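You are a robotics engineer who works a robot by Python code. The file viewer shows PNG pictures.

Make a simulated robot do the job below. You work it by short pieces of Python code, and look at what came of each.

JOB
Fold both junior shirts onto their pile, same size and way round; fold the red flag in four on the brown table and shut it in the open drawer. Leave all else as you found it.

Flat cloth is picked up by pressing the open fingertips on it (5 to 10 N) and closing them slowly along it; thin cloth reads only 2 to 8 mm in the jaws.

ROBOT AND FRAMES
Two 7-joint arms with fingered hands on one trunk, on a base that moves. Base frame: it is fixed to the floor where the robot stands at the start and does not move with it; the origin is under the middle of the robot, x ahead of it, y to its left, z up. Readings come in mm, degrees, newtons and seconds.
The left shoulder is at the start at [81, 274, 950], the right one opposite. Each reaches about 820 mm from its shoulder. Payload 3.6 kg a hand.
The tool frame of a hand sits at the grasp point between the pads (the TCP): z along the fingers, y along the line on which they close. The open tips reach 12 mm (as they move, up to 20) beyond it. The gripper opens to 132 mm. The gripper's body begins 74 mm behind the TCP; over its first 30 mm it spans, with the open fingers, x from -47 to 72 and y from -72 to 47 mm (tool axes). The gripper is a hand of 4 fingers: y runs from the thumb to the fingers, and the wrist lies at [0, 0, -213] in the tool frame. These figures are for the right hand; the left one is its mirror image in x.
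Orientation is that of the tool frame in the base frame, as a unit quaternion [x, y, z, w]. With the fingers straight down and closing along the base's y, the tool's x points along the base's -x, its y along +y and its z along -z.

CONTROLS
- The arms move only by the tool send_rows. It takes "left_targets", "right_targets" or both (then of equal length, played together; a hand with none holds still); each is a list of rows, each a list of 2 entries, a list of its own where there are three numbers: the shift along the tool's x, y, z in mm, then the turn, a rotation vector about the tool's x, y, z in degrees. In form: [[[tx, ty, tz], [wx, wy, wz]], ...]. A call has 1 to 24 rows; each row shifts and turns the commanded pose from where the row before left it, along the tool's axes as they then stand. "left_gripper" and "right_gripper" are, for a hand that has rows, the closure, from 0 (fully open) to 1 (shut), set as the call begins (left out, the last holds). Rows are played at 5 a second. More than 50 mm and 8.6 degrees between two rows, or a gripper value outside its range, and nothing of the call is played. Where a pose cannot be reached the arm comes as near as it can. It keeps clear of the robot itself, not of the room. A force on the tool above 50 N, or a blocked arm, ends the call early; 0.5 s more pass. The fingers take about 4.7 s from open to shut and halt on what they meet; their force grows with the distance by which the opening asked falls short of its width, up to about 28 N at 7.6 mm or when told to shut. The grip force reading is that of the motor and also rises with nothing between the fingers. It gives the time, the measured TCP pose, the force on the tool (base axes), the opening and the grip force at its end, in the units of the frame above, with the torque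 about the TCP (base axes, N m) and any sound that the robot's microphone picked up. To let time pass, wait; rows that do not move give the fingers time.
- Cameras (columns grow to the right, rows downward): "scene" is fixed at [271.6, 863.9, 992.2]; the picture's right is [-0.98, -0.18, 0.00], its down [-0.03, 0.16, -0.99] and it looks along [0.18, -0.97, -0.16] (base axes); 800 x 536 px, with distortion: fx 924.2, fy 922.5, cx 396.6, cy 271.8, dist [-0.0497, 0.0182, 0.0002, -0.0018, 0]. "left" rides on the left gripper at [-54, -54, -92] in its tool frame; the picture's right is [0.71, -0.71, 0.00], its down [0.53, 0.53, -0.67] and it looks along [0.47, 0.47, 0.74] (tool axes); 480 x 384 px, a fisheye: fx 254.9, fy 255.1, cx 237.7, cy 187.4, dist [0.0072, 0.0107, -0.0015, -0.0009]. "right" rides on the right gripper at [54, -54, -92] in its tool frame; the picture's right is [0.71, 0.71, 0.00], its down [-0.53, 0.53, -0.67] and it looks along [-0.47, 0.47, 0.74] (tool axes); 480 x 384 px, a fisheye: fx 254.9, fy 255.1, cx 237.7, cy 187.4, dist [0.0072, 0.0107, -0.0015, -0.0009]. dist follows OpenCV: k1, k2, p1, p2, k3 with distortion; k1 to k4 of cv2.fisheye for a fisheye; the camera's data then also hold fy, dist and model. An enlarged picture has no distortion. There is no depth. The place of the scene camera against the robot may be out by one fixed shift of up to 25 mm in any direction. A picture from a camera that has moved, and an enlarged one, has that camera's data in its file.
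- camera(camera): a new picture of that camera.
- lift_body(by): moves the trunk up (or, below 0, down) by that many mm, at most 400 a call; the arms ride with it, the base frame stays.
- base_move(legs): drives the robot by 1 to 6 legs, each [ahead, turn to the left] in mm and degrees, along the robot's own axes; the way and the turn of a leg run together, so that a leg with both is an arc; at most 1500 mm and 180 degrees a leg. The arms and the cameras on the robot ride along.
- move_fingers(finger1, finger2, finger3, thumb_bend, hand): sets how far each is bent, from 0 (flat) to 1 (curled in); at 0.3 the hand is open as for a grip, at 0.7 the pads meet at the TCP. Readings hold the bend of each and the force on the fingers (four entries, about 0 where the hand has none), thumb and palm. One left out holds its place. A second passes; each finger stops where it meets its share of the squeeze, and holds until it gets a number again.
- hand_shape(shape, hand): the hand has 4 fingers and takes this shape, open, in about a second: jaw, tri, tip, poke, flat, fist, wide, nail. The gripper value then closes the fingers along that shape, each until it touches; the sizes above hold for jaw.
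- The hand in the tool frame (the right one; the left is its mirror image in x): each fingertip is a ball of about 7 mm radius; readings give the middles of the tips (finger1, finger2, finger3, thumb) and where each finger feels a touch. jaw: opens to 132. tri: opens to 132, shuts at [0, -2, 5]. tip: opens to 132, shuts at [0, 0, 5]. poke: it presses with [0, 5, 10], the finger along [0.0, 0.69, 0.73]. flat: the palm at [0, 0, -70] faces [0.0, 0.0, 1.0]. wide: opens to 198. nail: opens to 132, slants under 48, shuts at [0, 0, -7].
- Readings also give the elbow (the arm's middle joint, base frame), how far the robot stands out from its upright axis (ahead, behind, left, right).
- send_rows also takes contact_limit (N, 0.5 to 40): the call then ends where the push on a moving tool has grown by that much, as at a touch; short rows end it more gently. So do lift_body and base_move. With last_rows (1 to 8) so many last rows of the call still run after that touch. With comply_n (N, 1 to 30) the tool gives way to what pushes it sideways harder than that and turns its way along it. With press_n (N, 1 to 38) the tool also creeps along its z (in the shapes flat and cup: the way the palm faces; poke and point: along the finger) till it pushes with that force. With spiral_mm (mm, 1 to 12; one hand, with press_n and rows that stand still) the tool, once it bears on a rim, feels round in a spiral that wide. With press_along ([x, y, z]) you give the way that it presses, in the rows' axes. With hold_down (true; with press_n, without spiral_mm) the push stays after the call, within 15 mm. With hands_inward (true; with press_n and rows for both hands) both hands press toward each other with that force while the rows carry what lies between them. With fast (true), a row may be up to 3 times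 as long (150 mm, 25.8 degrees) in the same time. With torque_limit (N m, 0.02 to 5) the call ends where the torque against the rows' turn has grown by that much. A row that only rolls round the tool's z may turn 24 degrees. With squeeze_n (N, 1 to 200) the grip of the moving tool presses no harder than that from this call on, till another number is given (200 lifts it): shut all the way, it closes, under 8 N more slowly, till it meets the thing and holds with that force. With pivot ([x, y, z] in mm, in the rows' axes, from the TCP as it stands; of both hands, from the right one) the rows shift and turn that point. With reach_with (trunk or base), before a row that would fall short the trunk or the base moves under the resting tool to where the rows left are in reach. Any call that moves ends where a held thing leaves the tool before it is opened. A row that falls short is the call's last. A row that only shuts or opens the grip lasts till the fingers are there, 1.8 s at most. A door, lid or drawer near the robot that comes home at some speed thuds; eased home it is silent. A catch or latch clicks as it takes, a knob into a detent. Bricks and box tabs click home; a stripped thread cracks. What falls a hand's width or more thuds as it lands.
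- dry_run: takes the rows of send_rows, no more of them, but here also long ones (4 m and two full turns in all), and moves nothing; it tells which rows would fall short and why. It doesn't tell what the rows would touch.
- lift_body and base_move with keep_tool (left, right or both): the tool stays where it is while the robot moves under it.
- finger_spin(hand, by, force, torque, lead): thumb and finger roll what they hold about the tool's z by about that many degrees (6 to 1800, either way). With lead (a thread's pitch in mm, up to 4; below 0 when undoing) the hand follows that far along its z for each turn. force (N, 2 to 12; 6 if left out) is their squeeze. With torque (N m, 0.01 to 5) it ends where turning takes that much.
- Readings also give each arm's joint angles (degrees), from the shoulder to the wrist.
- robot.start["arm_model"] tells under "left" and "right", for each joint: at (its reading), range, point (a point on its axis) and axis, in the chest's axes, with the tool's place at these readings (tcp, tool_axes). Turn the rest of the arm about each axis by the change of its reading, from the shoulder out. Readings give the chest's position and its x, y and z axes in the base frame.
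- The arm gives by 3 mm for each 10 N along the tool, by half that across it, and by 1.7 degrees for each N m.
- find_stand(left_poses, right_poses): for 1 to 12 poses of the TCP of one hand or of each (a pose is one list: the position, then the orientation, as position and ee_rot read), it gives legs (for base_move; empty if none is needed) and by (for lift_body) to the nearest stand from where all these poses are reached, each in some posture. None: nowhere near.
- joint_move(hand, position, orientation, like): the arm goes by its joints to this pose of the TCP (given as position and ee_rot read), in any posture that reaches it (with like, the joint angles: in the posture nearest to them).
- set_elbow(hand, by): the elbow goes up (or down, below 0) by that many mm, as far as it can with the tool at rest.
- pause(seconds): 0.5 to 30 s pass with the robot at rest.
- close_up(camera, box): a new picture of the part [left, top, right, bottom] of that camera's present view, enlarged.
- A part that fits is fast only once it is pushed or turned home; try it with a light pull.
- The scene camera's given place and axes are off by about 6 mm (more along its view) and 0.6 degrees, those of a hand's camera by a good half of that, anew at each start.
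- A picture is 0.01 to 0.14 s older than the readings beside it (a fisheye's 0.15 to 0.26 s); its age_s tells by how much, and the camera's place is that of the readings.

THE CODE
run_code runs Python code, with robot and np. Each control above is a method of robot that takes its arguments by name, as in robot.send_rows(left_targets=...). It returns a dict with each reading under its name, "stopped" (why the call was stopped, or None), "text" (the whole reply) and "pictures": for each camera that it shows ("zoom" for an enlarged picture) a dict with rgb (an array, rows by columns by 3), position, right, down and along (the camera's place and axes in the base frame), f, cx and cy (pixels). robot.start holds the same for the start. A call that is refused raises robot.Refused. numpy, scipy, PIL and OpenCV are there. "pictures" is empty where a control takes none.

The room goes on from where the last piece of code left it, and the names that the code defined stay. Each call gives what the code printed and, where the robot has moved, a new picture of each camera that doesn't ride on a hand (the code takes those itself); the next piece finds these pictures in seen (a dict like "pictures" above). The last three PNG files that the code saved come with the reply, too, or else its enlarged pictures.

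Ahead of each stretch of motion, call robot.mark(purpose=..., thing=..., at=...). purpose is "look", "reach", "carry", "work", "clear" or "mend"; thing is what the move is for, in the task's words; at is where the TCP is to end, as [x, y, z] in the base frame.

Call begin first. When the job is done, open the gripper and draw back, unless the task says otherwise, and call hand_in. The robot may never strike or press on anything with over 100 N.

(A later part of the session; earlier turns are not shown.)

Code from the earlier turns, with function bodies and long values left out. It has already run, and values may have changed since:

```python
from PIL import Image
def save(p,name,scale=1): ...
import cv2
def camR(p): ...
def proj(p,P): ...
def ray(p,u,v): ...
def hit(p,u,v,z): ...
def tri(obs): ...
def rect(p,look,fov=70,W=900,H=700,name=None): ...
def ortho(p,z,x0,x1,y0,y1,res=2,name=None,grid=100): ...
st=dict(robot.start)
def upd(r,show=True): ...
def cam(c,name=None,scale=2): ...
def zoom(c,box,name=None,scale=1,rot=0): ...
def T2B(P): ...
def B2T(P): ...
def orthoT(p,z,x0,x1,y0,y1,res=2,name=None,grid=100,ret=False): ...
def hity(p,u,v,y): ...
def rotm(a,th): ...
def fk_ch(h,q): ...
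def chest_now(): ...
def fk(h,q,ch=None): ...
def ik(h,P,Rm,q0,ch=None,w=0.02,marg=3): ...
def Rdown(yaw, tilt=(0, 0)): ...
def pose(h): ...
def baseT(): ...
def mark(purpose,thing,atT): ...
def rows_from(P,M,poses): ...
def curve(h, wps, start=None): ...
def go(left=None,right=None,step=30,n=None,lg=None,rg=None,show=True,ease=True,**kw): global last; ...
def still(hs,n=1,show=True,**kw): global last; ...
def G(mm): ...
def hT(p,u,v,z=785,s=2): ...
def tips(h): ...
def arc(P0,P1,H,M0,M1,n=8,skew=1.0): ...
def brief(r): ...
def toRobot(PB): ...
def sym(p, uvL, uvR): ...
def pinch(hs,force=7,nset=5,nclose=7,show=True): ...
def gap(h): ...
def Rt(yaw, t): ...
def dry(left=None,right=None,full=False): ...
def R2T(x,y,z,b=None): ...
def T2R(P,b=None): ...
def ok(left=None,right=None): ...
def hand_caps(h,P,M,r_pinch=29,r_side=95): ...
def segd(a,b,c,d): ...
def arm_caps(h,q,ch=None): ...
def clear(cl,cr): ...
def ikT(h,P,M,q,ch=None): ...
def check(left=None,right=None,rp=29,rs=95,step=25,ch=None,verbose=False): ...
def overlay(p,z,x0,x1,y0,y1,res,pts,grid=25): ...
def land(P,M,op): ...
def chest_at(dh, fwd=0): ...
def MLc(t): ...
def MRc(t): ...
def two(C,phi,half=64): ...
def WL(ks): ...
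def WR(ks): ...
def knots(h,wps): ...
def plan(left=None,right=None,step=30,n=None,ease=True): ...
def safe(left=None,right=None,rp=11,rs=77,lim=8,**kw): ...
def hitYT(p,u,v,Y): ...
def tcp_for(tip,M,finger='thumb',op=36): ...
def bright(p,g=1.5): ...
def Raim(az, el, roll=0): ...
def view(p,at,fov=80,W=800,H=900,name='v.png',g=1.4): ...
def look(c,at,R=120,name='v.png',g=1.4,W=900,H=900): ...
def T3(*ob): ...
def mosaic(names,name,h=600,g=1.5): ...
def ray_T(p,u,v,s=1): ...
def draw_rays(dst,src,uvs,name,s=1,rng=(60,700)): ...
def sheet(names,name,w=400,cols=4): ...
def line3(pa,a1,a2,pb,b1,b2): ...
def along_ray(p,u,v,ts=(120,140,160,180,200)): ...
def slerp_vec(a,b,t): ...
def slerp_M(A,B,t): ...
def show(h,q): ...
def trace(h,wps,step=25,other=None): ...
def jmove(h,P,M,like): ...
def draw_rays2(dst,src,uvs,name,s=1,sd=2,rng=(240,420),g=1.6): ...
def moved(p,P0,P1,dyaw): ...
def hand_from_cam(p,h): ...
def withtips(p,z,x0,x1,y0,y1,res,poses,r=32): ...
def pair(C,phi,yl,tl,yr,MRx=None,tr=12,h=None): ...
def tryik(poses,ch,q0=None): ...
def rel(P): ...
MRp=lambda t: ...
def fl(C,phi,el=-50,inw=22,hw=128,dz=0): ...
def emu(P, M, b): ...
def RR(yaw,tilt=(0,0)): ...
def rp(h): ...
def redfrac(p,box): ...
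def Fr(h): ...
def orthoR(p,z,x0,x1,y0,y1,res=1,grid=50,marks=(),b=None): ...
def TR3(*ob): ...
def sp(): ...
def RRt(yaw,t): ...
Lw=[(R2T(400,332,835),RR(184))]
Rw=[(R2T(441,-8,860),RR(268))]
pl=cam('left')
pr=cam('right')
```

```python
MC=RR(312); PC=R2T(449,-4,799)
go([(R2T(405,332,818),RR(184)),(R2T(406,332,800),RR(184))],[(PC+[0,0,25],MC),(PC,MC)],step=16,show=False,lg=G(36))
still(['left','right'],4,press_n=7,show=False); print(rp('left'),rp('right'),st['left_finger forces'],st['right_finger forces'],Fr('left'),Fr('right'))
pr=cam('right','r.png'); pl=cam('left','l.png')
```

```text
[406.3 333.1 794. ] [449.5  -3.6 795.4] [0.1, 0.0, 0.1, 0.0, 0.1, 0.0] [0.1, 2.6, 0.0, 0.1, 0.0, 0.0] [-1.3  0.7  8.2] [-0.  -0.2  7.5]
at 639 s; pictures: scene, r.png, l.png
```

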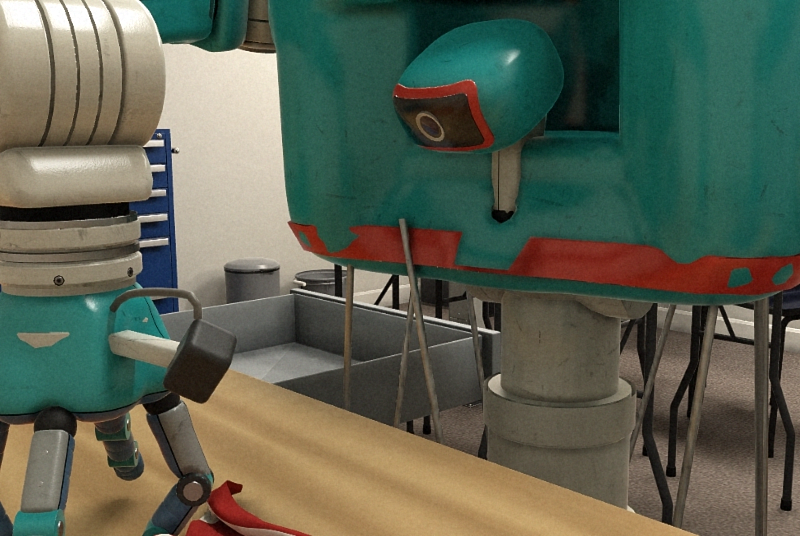

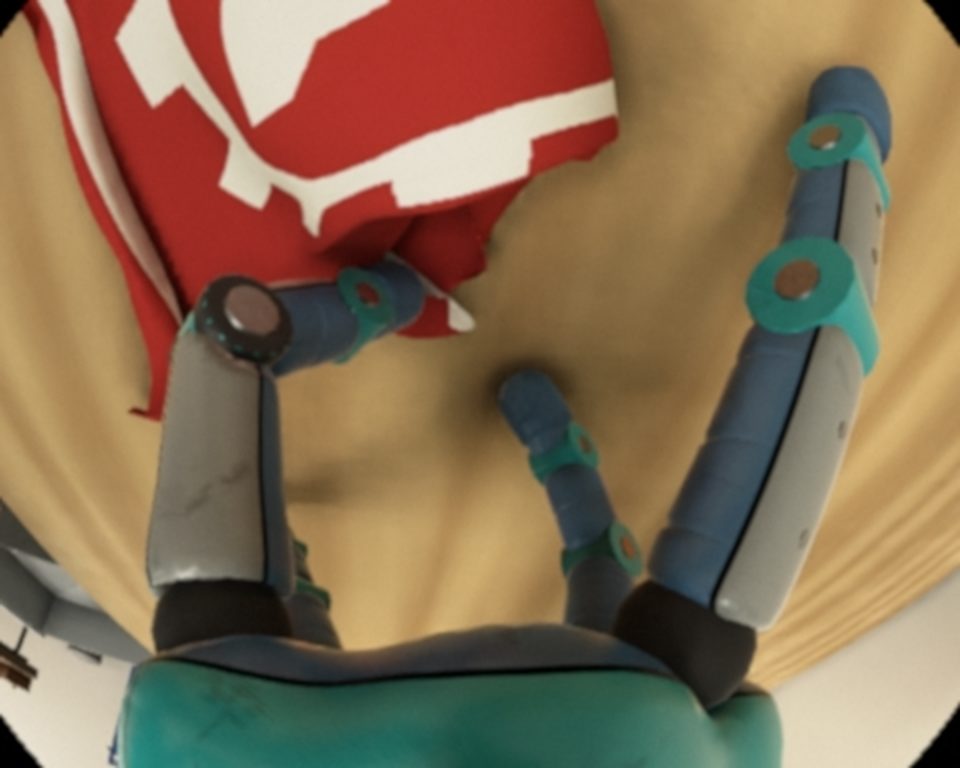

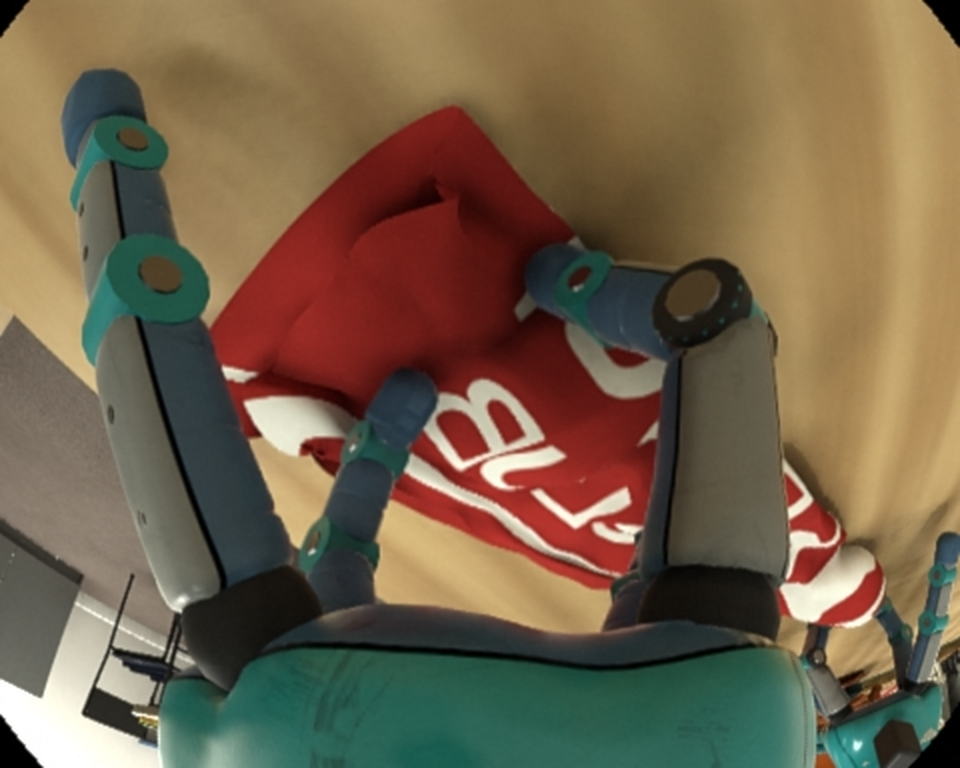

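```python
still(['right'],7,press_n=7,right_gripper=1,show=False)
still(['right'],1,show=False); print(gap('right'),st['right_finger_force'])
mark('work','red flag',R2T(385,-42,808))
go(right=[(R2T(440,-28,810),RR(305))],n=4,ease=False,show=False)
print(rp('right'),gap('right'),Fr('right'),Fr('left'))
pr=cam('right','r.png')
```

```text
6.7 28.4
[440.  -29.1 806.7] 9.2 [-0.6 -0.3  0.3] [-1.1  1.   8.6]
at 645 s; pictures: scene, r.png
```

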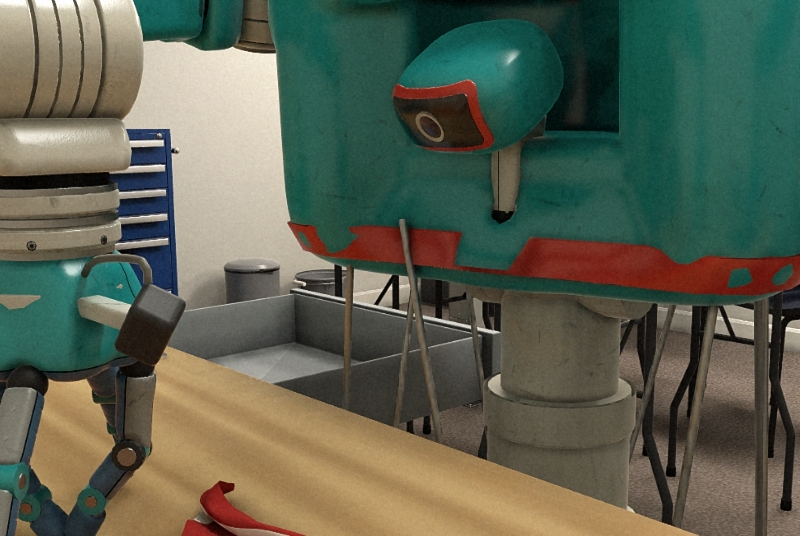

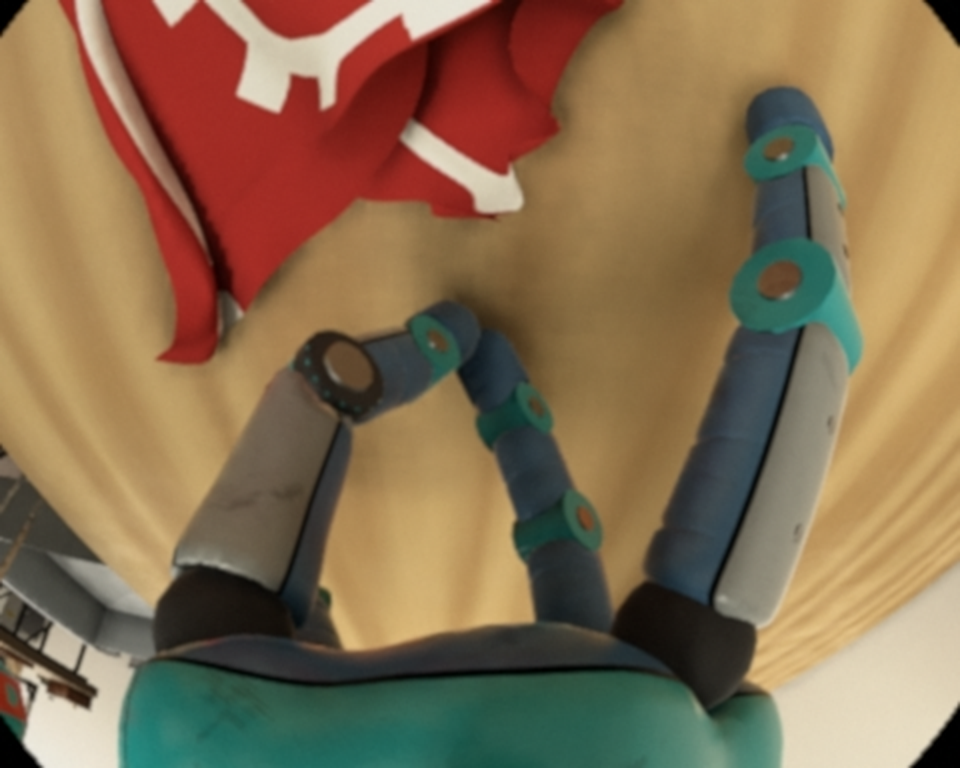

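```python
for uv in [(408,128),(470,180),(520,200),(478,210),(435,212),(360,200),(245,312),(160,358),(215,350),(558,130),(420,80)]: print(uv,T2R(hT(pr,*uv,790)).round(),T2R(hT(pr,*uv,805)).round())
Image.fromarray(orthoR(pr,792,330,510,-80,100,0.25,20)).save('o.png')
```

```text
(408, 128) [434.  23. 790.] [437.  27. 805.]
(470, 180) [445.   9. 790.] [446.  14. 805.]
(520, 200) [456.   2. 790.] [455.   8. 805.]
(478, 210) [446.   1. 790.] [447.   8. 805.]
(435, 212) [436.   2. 790.] [438.   9. 805.]
(360, 200) [420.   9. 790.] [424.  14. 805.]
(245, 312) [378. -15. 790.] [388.  -6. 805.]
(160, 358) [339. -24. 790.] [355. -14. 805.]
(215, 350) [361. -25. 790.] [374. -15. 805.]
(558, 130) [466.  17. 790.] [464.  22. 805.]
(420, 80) [439.  33. 790.] [441.  35. 805.]
at 645 s; pictures: o.png
```

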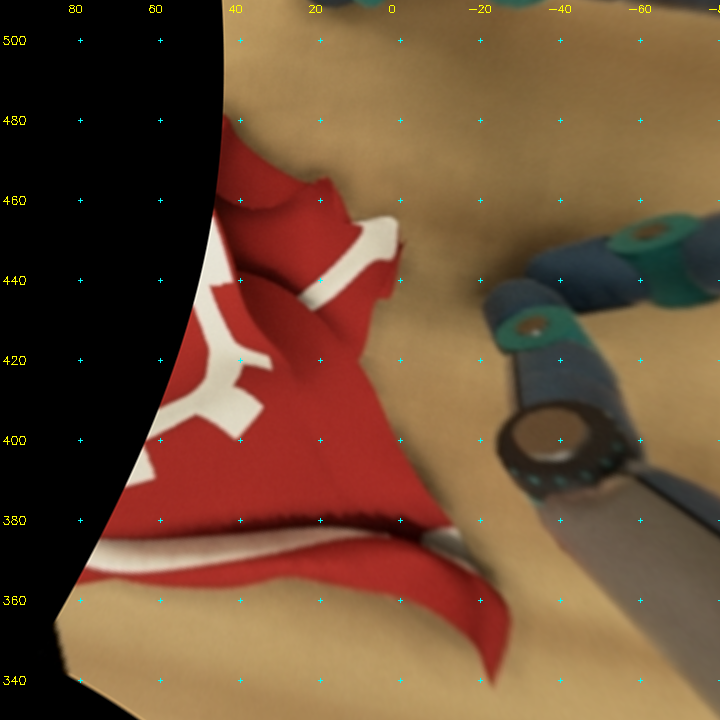

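```python
MC=RR(312)
go(right=[(R2T(444,-5,815),MC),(R2T(444,13,808),MC),(R2T(444,13,799),MC)],step=12,show=False)
still(['right'],3,press_n=5,show=False)
P,M=pose('right')
go(right=[(np.r_[R2T(428,-36,0)[:2],P[2]],RR(300))],n=6,ease=False,press_n=5,show=False)
print(rp('right'),gap('right'),Fr('right'),Fr('left'))
pr=cam('right','r.png'); pl=cam('left','l.png')
```

```text
[429.1 -34.9 799.3] 5.1 [-0.1  1.4  3.4] [-0.5 -0.6  5.1]
at 650 s; pictures: scene, r.png, l.png
```

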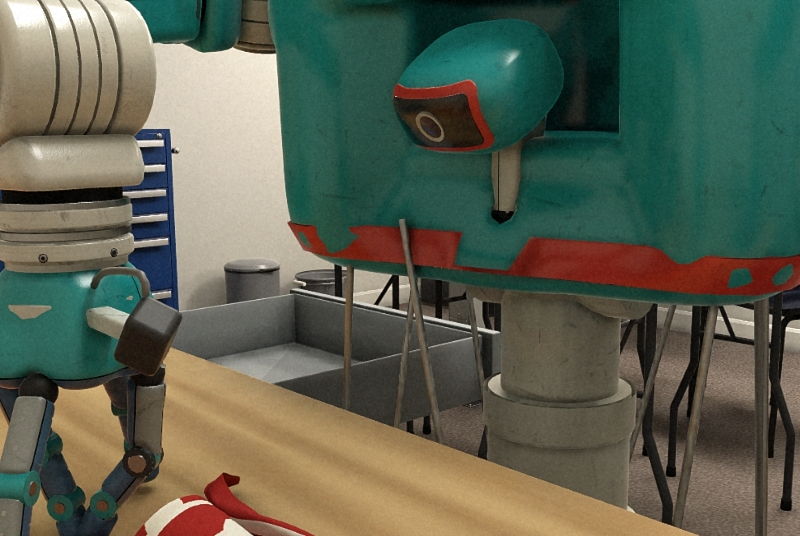

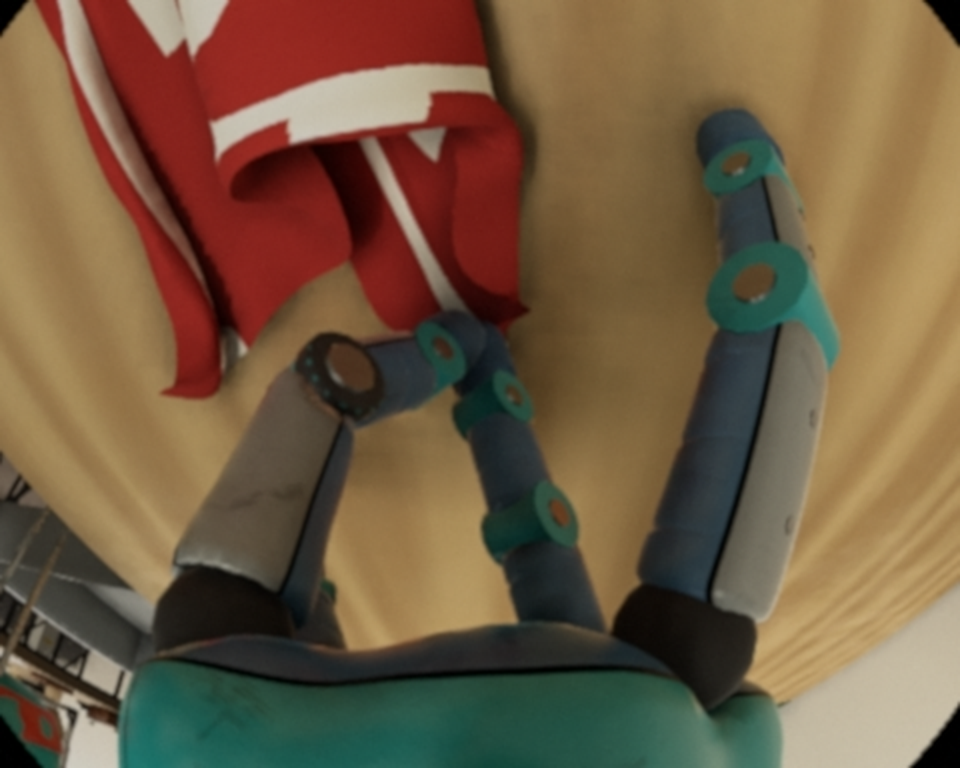

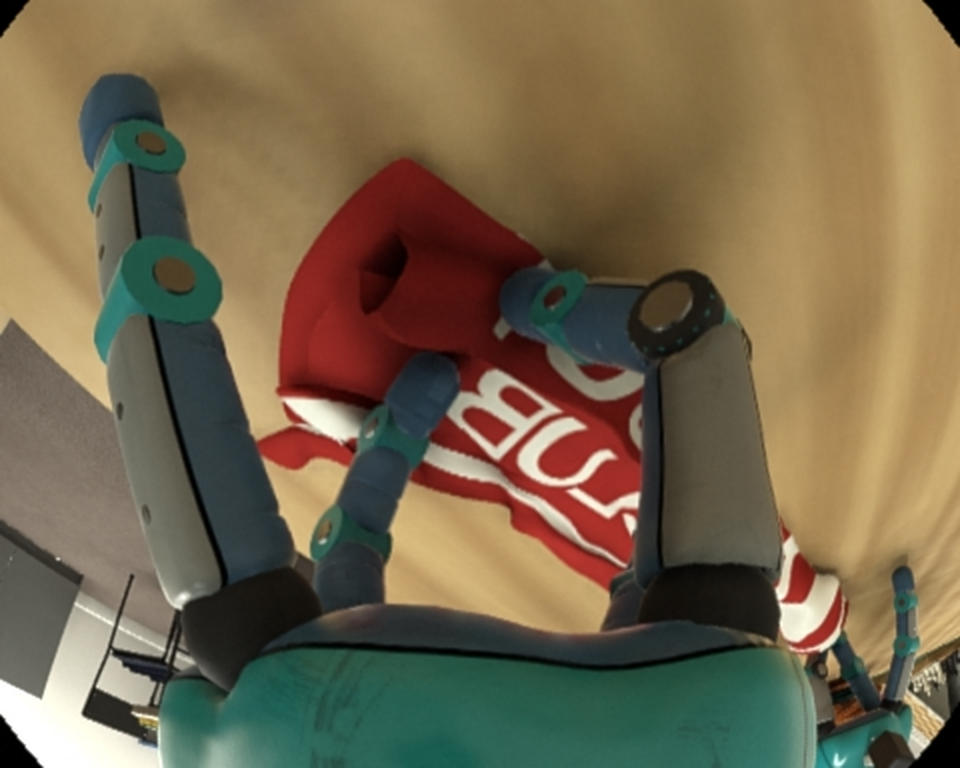

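```python
import inspect
print(rp('left'),rp('right'),baseT())
ps=cam('scene','s.png'); pl=cam('left','l.png'); pr=cam('right','r.png')
```

```text
[406.8 332.8 792.9] [429.1 -34.9 799.3] [-185.91  663.99   11.6 ]
at 654 s; pictures: s.png, l.png, r.png
```

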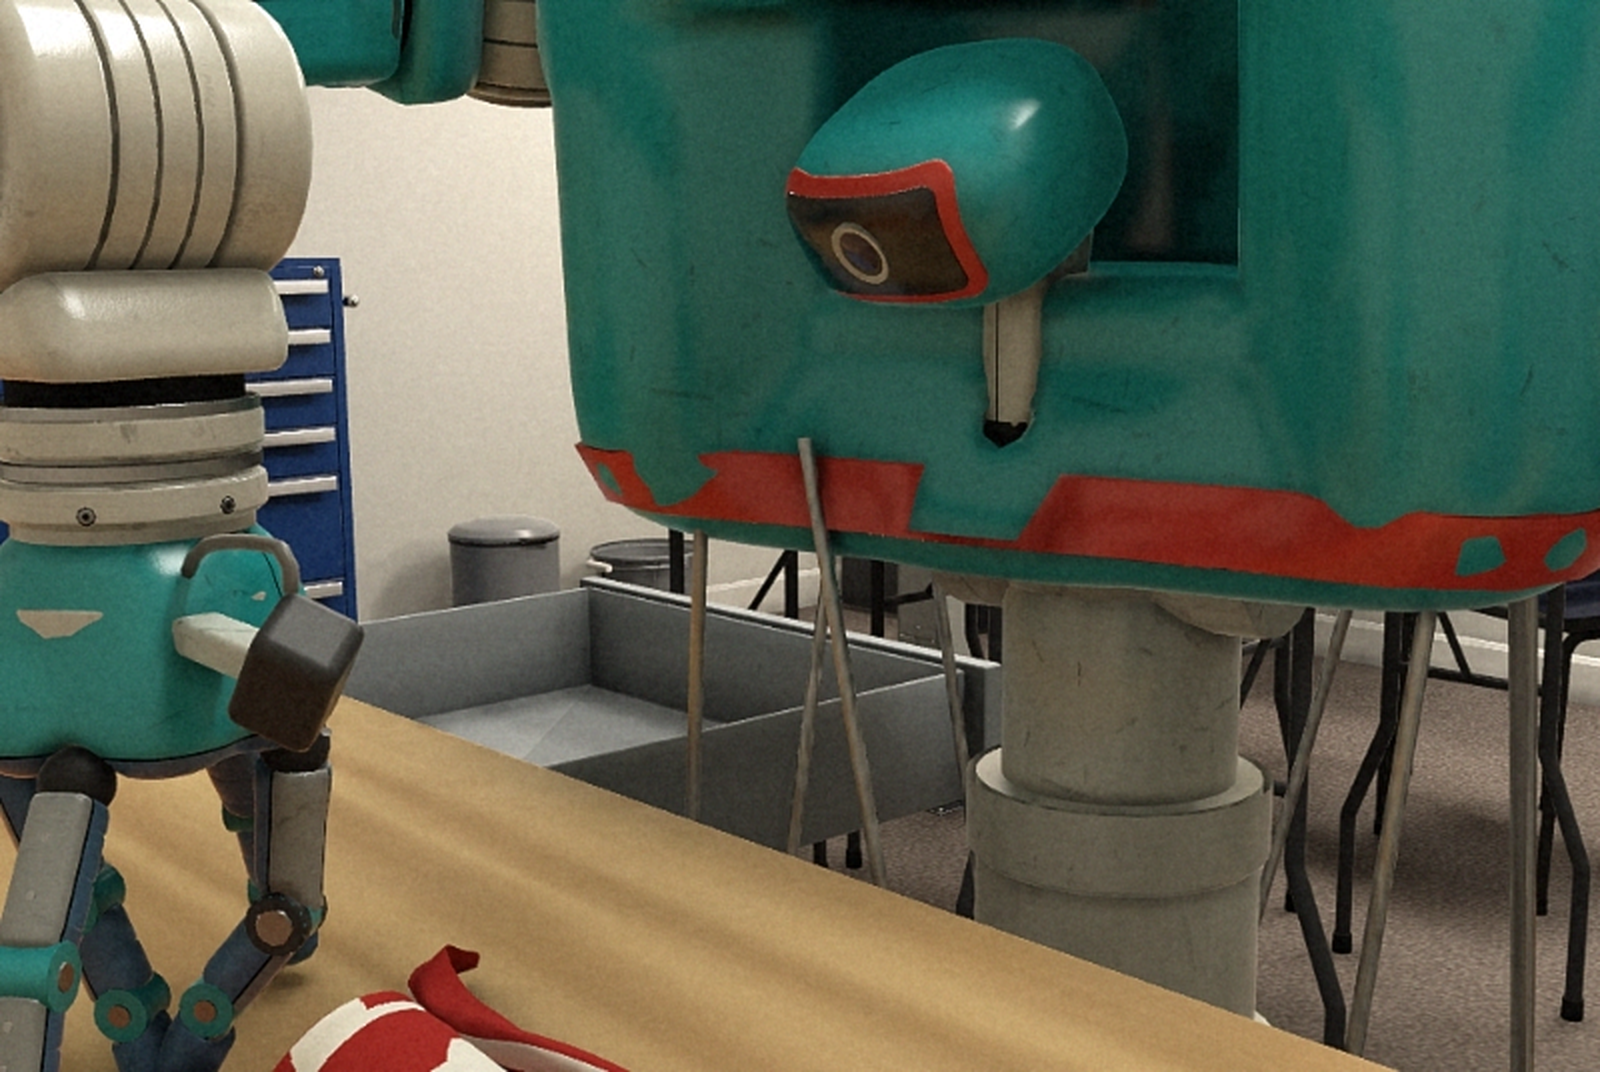

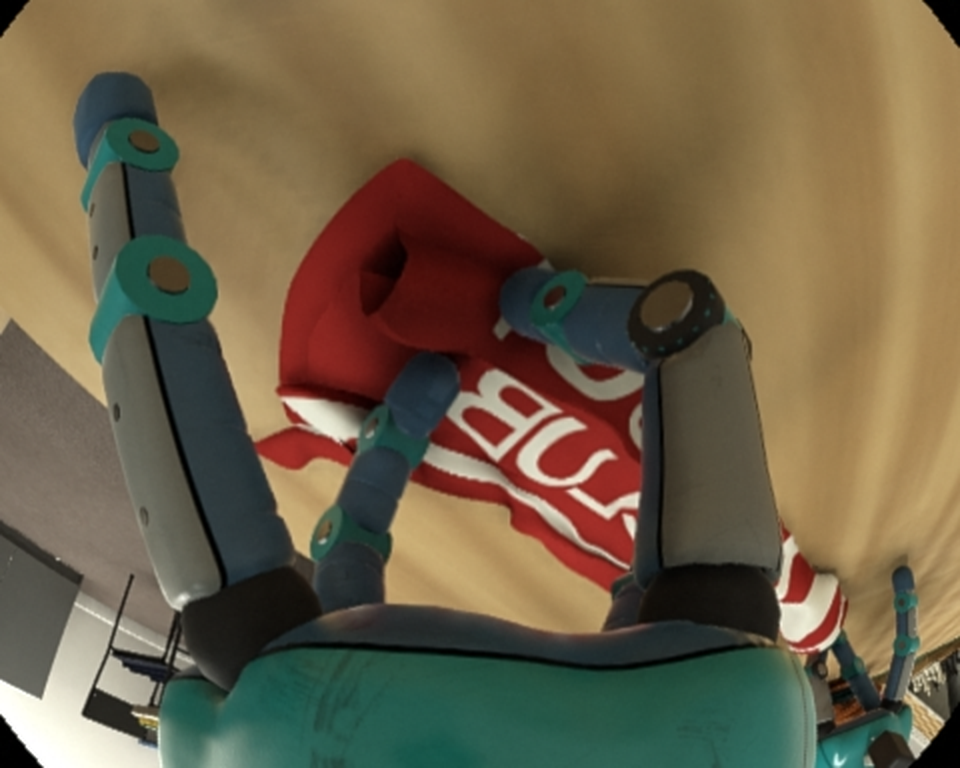

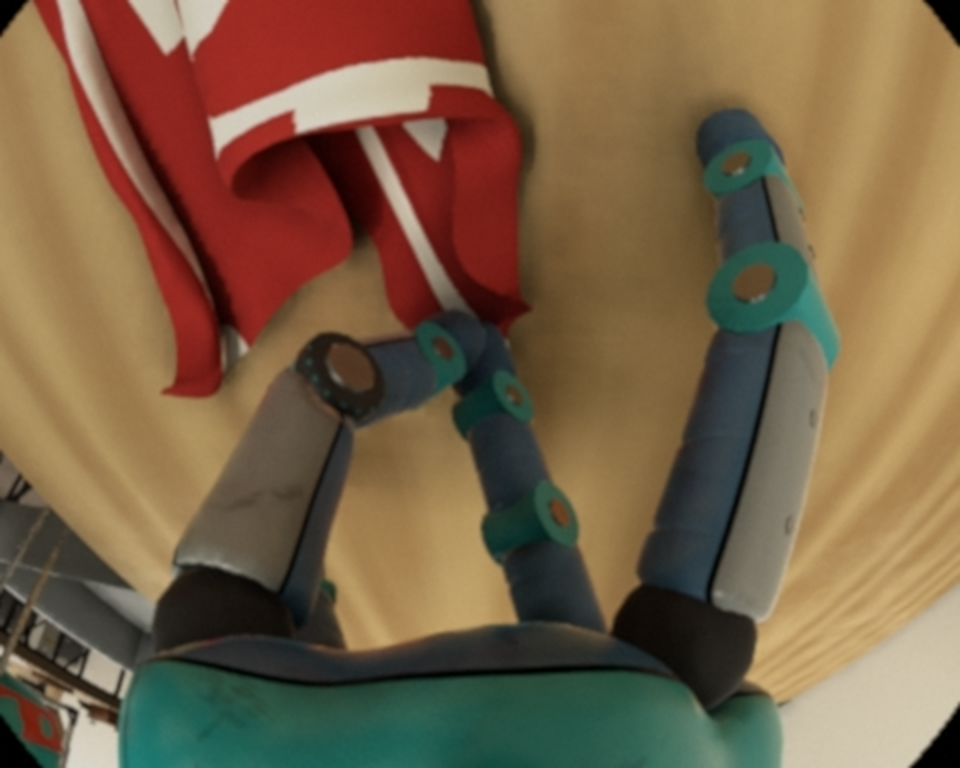

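```python
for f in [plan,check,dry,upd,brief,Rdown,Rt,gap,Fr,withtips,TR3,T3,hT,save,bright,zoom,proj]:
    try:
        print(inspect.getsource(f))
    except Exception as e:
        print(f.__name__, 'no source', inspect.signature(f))
a=orthoR(pl,790,280,560,-100,460,0.6); b=orthoR(pr,790,280,560,-100,460,0.6)
save(bright(np.vstack([a,b]),1.3),'o.png')
```

```text
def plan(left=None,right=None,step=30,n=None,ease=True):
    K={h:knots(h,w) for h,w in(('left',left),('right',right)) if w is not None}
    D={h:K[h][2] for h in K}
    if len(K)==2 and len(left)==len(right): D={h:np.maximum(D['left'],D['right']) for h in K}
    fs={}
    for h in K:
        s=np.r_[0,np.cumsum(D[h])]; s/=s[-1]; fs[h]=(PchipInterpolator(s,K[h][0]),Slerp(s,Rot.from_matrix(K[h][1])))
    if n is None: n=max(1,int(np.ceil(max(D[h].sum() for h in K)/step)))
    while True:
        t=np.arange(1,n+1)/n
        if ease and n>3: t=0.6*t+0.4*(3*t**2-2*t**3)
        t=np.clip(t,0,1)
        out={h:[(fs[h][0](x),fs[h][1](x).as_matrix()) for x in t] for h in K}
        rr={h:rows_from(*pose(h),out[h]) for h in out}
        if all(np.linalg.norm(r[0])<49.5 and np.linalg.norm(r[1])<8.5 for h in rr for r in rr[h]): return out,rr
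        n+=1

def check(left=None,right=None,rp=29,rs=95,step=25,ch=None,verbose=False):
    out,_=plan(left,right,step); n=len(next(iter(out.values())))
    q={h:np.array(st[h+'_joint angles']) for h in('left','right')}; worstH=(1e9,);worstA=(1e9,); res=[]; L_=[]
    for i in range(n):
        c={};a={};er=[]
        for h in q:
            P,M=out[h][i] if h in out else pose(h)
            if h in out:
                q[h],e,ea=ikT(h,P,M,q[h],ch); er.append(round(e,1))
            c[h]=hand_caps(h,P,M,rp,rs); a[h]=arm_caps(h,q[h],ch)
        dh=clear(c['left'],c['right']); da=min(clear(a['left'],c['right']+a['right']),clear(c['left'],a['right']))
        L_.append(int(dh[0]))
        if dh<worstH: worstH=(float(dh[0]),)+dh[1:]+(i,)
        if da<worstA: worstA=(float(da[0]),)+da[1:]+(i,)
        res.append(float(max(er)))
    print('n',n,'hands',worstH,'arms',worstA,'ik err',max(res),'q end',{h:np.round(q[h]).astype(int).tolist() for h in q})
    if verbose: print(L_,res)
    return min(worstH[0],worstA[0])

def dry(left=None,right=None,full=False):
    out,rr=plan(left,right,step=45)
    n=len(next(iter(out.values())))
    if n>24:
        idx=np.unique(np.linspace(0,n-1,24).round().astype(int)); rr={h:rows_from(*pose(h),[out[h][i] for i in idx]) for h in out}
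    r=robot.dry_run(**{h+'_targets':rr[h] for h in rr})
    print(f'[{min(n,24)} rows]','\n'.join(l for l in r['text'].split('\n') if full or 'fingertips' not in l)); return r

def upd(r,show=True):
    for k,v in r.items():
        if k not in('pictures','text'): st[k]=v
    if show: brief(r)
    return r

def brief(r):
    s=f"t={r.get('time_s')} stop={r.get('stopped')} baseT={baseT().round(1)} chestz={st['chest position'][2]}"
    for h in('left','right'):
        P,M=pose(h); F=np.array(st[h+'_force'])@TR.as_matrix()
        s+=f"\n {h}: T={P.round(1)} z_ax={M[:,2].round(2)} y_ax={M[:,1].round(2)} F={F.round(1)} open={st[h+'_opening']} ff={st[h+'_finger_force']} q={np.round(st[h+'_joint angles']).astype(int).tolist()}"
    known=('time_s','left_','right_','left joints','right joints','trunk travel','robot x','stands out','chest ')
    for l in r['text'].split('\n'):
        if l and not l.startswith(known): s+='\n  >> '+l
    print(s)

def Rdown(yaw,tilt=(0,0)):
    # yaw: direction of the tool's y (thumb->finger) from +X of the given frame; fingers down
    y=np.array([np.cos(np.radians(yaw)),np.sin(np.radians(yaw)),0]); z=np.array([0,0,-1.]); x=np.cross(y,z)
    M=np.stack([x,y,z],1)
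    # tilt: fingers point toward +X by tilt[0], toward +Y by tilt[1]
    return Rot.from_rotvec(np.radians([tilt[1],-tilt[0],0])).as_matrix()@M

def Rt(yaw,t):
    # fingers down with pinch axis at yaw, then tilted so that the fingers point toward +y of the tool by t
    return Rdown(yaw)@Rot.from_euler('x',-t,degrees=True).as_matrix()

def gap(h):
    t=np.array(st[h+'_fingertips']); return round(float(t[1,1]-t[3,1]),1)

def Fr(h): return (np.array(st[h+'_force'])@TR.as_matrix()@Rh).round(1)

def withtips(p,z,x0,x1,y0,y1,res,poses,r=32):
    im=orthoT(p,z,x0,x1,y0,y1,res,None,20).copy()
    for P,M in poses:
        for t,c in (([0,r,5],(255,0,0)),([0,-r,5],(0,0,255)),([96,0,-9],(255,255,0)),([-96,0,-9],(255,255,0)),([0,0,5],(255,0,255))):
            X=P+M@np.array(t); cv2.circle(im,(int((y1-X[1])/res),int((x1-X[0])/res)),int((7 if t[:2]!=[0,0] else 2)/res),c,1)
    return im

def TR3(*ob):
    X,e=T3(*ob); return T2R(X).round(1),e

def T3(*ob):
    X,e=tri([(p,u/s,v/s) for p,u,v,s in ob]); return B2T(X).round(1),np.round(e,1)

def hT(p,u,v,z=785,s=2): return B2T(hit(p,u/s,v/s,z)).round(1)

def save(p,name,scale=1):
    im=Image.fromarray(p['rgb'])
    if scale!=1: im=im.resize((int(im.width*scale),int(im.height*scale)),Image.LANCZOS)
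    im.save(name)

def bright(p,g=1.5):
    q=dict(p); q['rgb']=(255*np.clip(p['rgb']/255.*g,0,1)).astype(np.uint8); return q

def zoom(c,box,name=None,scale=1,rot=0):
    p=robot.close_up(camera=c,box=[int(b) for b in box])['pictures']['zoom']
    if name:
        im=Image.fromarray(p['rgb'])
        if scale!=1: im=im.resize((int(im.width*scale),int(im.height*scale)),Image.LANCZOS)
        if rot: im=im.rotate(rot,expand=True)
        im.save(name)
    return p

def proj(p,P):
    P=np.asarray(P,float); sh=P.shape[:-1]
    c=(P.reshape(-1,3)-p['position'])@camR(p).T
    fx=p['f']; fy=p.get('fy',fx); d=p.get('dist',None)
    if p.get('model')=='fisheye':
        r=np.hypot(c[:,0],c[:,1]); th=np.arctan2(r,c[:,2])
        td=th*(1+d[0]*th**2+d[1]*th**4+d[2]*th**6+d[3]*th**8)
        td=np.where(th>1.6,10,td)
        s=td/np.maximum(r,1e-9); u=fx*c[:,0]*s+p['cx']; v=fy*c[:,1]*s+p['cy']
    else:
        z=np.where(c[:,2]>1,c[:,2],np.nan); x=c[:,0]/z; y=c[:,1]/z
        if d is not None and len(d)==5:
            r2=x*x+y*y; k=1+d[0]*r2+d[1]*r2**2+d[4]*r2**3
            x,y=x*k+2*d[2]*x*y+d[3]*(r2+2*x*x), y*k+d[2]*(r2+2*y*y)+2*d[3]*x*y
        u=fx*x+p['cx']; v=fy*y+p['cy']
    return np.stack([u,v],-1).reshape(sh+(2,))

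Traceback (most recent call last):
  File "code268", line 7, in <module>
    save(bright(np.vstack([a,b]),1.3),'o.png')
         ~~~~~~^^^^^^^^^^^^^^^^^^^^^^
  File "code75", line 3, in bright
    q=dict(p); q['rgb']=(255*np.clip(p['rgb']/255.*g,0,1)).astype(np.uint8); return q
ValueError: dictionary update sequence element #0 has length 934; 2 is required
at 654 s; pictures: none, as the robot has not moved
```

```python
def sv(im,name,g=1.3): Image.fromarray((255*np.clip(im/255.*g,0,1)).astype(np.uint8)).save(name)
sv(np.vstack([a,b]),'o.png')
q=look('right',R2T(420,30,805),130,'v.png')
q2=look('left',R2T(400,330,795),120,'v2.png')
```

```text
at 656 s; pictures: o.png, v.png, v2.png
```

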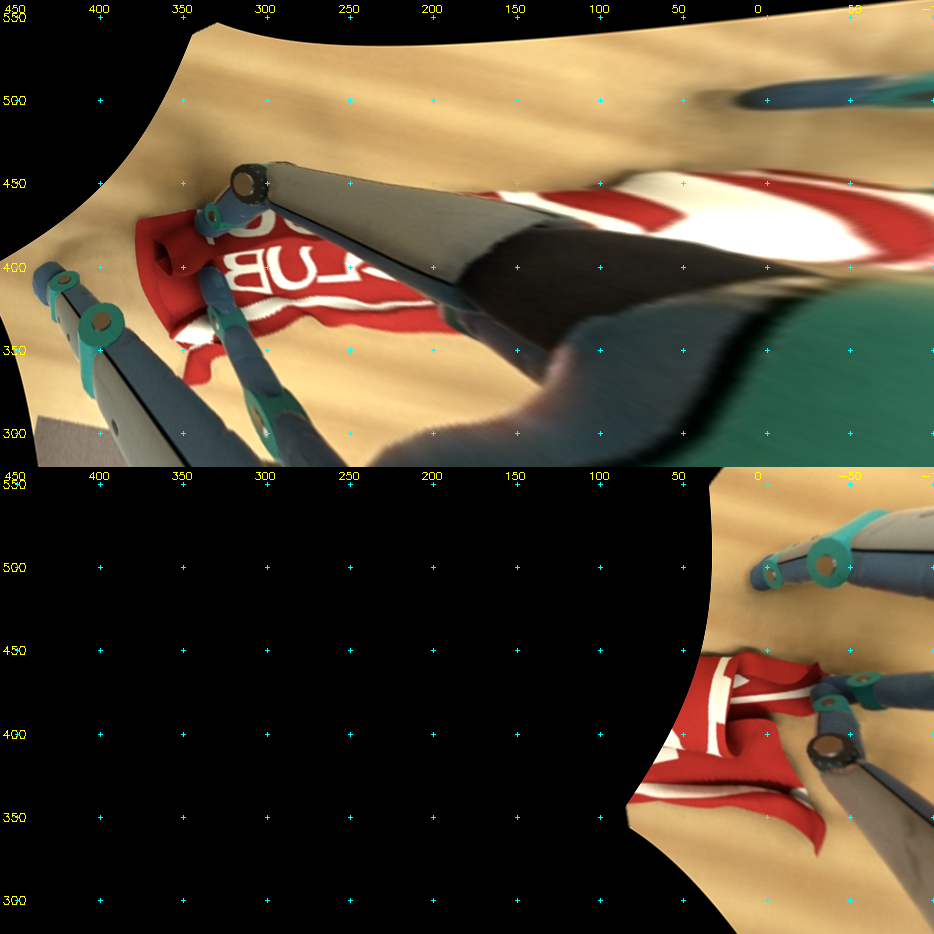

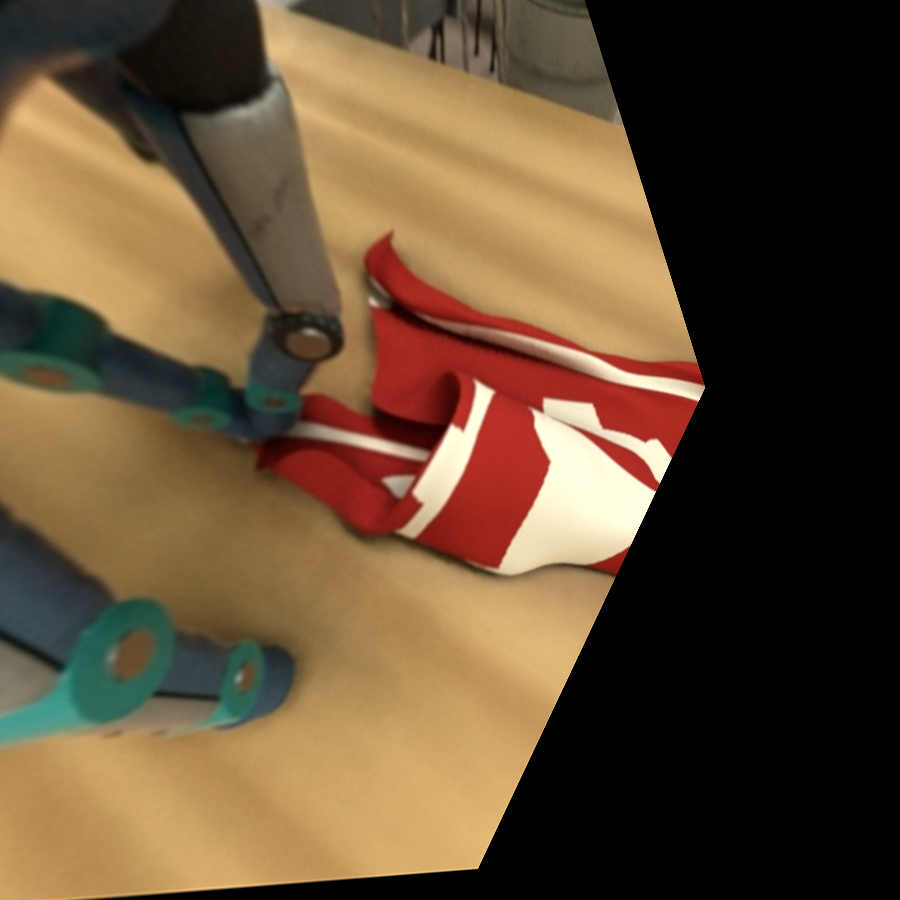

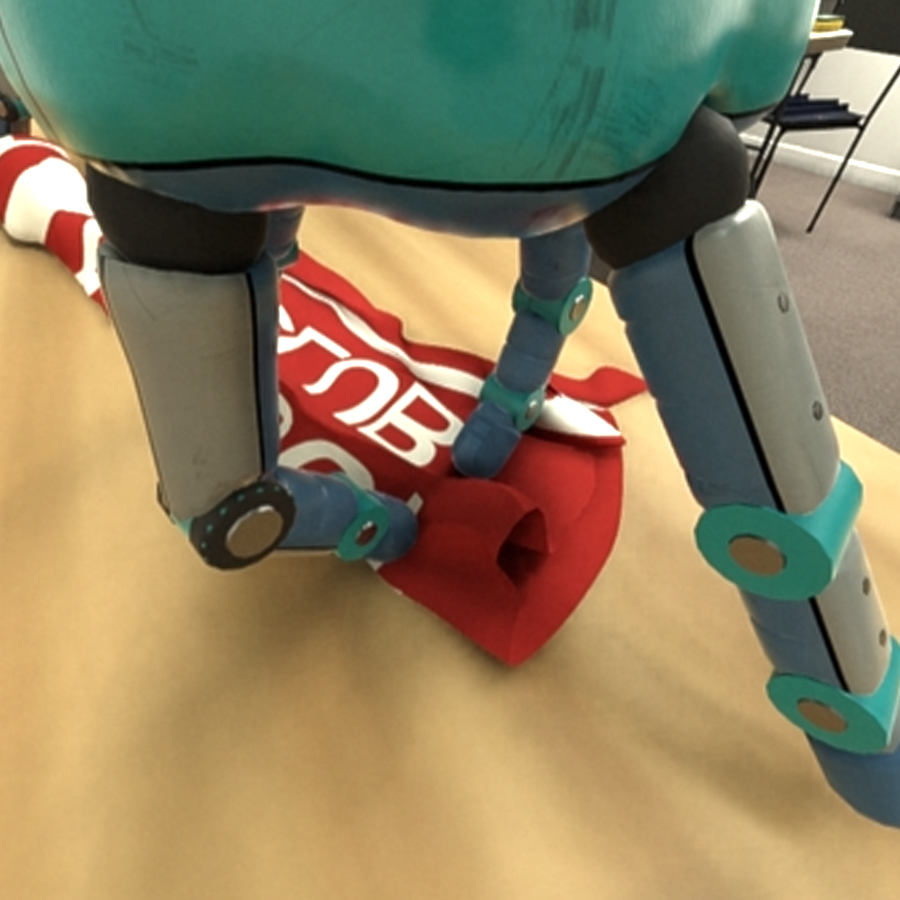

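```python
pics=[(k,v) for k,v in list(globals().items()) if isinstance(v,dict) and 'rgb' in v and 'position' in v]
print(len(pics))
for k,v in pics:
    P=B2T(np.array(v['position'])); print(k,v['rgb'].shape[:2],P.round(0).astype(int).tolist(),end=' | ')
```

```text
208
S0 (536, 800) [418, 1117, 992] | L1 (384, 480) [-76, 426, 1406] | R1 (384, 480) [-529, 242, 1364] | Zp (480, 480) [-529, 242, 1364] | Zh (480, 480) [-529, 242, 1364] | Zt (480, 480) [-76, 426, 1406] | S1 (536, 800) [418, 1117, 992] | Za (480, 480) [-76, 426, 1406] | Zb (480, 480) [-529, 242, 1364] | q (900, 900) [244, 793, 892] | L2 (384, 480) [136, 539, 1407] | R2 (384, 480) [-160, 152, 1365] | ZL2 (480, 480) [136, 539, 1407] | ZR2 (480, 480) [-160, 152, 1365] | Zp2 (480, 480) [-160, 152, 1365] | L3 (384, 480) [137, 539, 1027] | R3 (384, 480) [-159, 153, 985] | L4 (384, 480) [154, 735, 943] | R4 (384, 480) [269, 321, 942] | L5 (384, 480) [155, 737, 887] | R5 (384, 480) [269, 324, 890] | L6 (384, 480) [154, 736, 887] | R6 (384, 480) [269, 324, 890] | L7 (384, 480) [85, 737, 896] | R7 (384, 480) [198, 329, 897] | L8 (384, 480) [5, 739, 900] | R8 (384, 480) [116, 331, 899] | ZL (480, 480) [91, 1087, 1206] | ZR (480, 480) [281, 788, 1543] | L9 (384, 480) [284, 737, 908] | R9 (384, 480) [163, 276, 905] | L10 (384, 480) [347, 734, 921] | R10 (384, 480) [218, 270, 916] | S (536, 800) [418, 1117, 992] | L11 (384, 480) [510, 787, 992] | R11 (384, 480) [416, 320, 993] | L12 (384, 480) [518, 742, 886] | R12 (384, 480) [411, 288, 888] | L13 (384, 480) [513, 742, 923] | R13 (384, 480) [409, 288, 908] | R14 (384, 480) [400, 281, 888] | L14 (384, 480) [512, 743, 923] | L15 (384, 480) [202, 733, 929] | R15 (384, 480) [272, 289, 909] | L16 (384, 480) [244, 794, 997] | R16 (384, 480) [305, 346, 1002] | Zs (538, 800) [418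, 1117, 992] | Zl (480, 480) [238, 556, 998] | Zr (480, 480) [305, 346, 1002] | L17 (384, 480) [366, 760, 937] | R17 (384, 480) [120, 714, 937] | ql (900, 900) [223, 618, 1107] | L18 (384, 480) [359, 747, 893] | R18 (384, 480) [126, 712, 892] | L19 (384, 480) [348, 653, 1117] | R19 (384, 480) [119, 608, 1098] | L20 (384, 480) [346, 612, 1111] | R20 (384, 480) [115, 567, 1091] | L21 (384, 480) [381, 418, 926] | R21 (384, 480) [144, 376, 919] | L22 (384, 480) [376, 386, 920] | R22 (384, 480) [140, 332, 909] | L23 (384, 480) [382, 458, 983] | R23 (384, 480) [183, 403, 996] | L24 (384, 480) [402, 480, 880] | R24 (384, 480) [211, 425, 903] | L25 (384, 480) [386, 486, 875] | R25 (384, 480) [226, 431, 899] | L26 (384, 480) [391, 493, 943] | R26 (384, 480) [223, 437, 969] | Zq (480, 480) [391, 493, 943] | L27 (384, 480) [209, 496, 1071] | R27 (384, 480) [192, 317, 1130] | R28 (384, 480) [210, 166, 1048] | R29 (384, 480) [254, 229, 1085] | Zh1 (480, 480) [195, 933, 1058] | Zh2 (480, 480) [193, 602, 1071] | Z3 (480, 480) [281, 787, 1544] | Z4 (480, 480) [193, 602, 1071] | Z5 (480, 480) [195, 933, 1058] | Z6 (480, 480) [193, 602, 1071] | R30 (384, 480) [166, 980, 925] | L30 (384, 480) [279, 1236, 1120] | R31 (384, 480) [166, 994, 901] | Z1 (538, 800) [418, 1117, 992] | Z2 (480, 480) [221, 1184, 1476] | L32 (384, 480) [91, 1087, 1206] | V (900, 800) [91, 1087, 1206] | V1 (900, 900) [91, 1087, 1206] | V2 (900, 900) [91, 1087, 1206] | pl (384, 480) [183, 1139, 885] | pr (384, 480) [244, 793, 892] | ps (536, 800) [418, 1117, 992] | q2 (900, 900) [183, 1139, 885] | q3 (900, 900) [91, 1087, 1206] | q4 (900, 900) [281, 787, 1544] | Vq (900, 900) [91, 1087, 1206] | qf (900, 900) [91, 1087, 1206] | L33 (384, 480) [139, 977, 1092] | R33 (384, 480) [317, 755, 1542] | qa (900, 900) [139, 977,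 1092] | qb (900, 900) [139, 977, 1092] | qc (900, 900) [176, 959, 1095] | L34 (384, 480) [177, 959, 1095] | qd (900, 900) [208, 919, 1096] | d1 (900, 900) [340, 669, 1105] | L35 (384, 480) [274, 992, 1533] | R35 (384, 480) [270, 584, 1539] | zl (480, 480) [217, 937, 888] | zr (480, 480) [163, 452, 981] | zs (538, 800) [418, 1117, 992] | R36 (384, 480) [286, 646, 1207] | R37 (384, 480) [250, 562, 1104] | L37 (384, 480) [274, 992, 1533] | qe (900, 900) [250, 562, 1104] | qg (900, 900) [250, 562, 1104] | zl2 (480, 480) [274, 992, 1533] | R38 (384, 480) [149, 673, 1127] | L38 (384, 480) [278, 945, 1535] | qh (900, 900) [149, 673, 1127] | qg2 (900, 900) [-146, 877, 1106] | qi (900, 900) [149, 673, 1127] | R39 (384, 480) [153, 801, 1066] | qj (900, 900) [160, 786, 1071] | qk (900, 900) [153, 801, 1066] | R40 (384, 480) [223, 618, 1107] | L40 (384, 480) [232, 963, 1536] | qg3 (900, 900) [529, 653, 1106] | qh3 (900, 900) [526, 1012, 1127] | qm_ (900, 900) [223, 618, 1107] | qn (900, 900) [208, 685, 1064] | qo (900, 900) [299, 753, 1068] | R41 (384, 480) [299, 753, 1068] | L42 (384, 480) [404, 937, 1448] | R42 (384, 480) [402, 452, 1449] | L43 (384, 480) [62, 940, 914] | R43 (384, 480) [63, 450, 916] | z5 (538, 800) [418, 1117, 992] | R44 (384, 480) [133, 448, 915] | L44 (384, 480) [229, 937, 852] | R45 (384, 480) [133, 448, 914] | R46 (384, 480) [163, 452, 981] | L46 (384, 480) [265, 936, 921] | R47 (384, 480) [215, 488, 894] | R48 (384, 480) [101, 497, 1068] | R49 (384, 480) [326, 499, 865] | R50 (384, 480) [366, 502, 1035] | L50 (384, 480) [332, 944, 1032] | R51 (384, 480) [508, 538, 927] | L51 (384, 480) [410, 921, 925] | R52 (384, 480) [500, 537, 883] | L52 (384, 480) [406, 920, 879] | R53 (384, 480) [144, 492, 915] | L53 (384, 480) [218, 924, 914] | R54 (384, 480) [251, 419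, 1060] | L54 (384, 480) [278, 855, 1059] | R55 (384, 480) [70, 383, 935] | L55 (384, 480) [326, 414, 937] | R56 (384, 480) [66, 381, 882] | L56 (384, 480) [325, 415, 880] | R57 (384, 480) [74, 561, 1068] | L57 (384, 480) [317, 600, 1078] | R58 (384, 480) [108, 743, 943] | L58 (384, 480) [328, 806, 929] | R59 (384, 480) [106, 768, 998] | L59 (384, 480) [329, 838, 1000] | R60 (384, 480) [359, 806, 943] | L60 (384, 480) [153, 850, 966] | R61 (384, 480) [337, 799, 878] | L61 (384, 480) [171, 844, 898] | R62 (384, 480) [330, 618, 1105] | L62 (384, 480) [196, 772, 1127] | va (900, 900) [152, 831, 940] | vb (900, 900) [167, 509, 944] | f1 (384, 480) [405, 946, 1128] | v1 (900, 900) [405, 946, 1128] | f2 (384, 480) [464, 1057, 1091] | v2 (900, 900) [464, 1057, 1091] | f3 (384, 480) [411, 1031, 981] | v3 (900, 900) [411, 1031, 981] | f4 (384, 480) [424, 1042, 921] | v4 (900, 900) [382, 1000, 939] | f5 (384, 480) [453, 1075, 950] | v5 (900, 900) [453, 1075, 950] | f6 (384, 480) [463, 1079, 887] | w1 (900, 900) [465, 568, 1082] | w2 (900, 900) [468, 882, 1022] | w3 (900, 900) [436, 937, 946] | w4 (900, 900) [425, 946, 940] | vs (538, 800) [418, 1117, 992] | g1 (900, 900) [336, 450, 1105] | g2 (900, 900) [336, 864, 1105] | g1L (384, 480) [336, 864, 1105] | g1R (384, 480) [336, 450, 1105] | g3 (900, 900) [154, 799, 942] | g4 (900, 900) [500, 654, 943] | h1L (384, 480) [243, 1142, 1105] | h1R (384, 480) [340, 669, 1105] | b1 (900, 900) [243, 1142, 1105] | b1r (900, 900) [340, 669, 1105] | d1l (900, 900) [243, 1142, 1105] | d2 (900, 900) [379, 747, 942] | b2 (900, 900) [299, 1068, 994] | k1 (900, 900) [288, 762, 1094] | k2 (900, 900) [168, 1181, 1078] | k1L (384, 480) [168, 1181, 1078] | k1R (384, 480) [288, 762, 1094] | k3 (900, 900) [292, 808, 952] |
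at 656 s; pictures: none, as the robot has not moved
```

```python
def sheet(names,fn,W=500,nc=3,g=1.0):
    ims=[]
    for n in names:
        im=cv2.resize(globals()[n]['rgb'],(W,int(W*0.9)),interpolation=cv2.INTER_AREA).copy(); im=(255*np.clip(im/255.*g,0,1)).astype(np.uint8)
        cv2.putText(im,n,(5,20),0,0.7,(255,255,0),2); ims.append(im)
    while len(ims)%nc: ims.append(np.zeros_like(ims[0]))
    Image.fromarray(np.vstack([np.hstack(ims[i:i+nc]) for i in range(0,len(ims),nc)])).save(fn)
sheet(['V1','V2','q3','q4','qf','qa','qc','qd','qe'],'a.png')
sheet(['qg','qh','qj','qk','qm_','qn','qo','qg3','qh3'],'b.png')
sheet(['v1','v2','v5','w1','w2','g1','g2','b1','b1r','d1','k1','k2'],'c.png',W=420,nc=4)
```

```text
at 656 s; pictures: a.png, b.png, c.png
```

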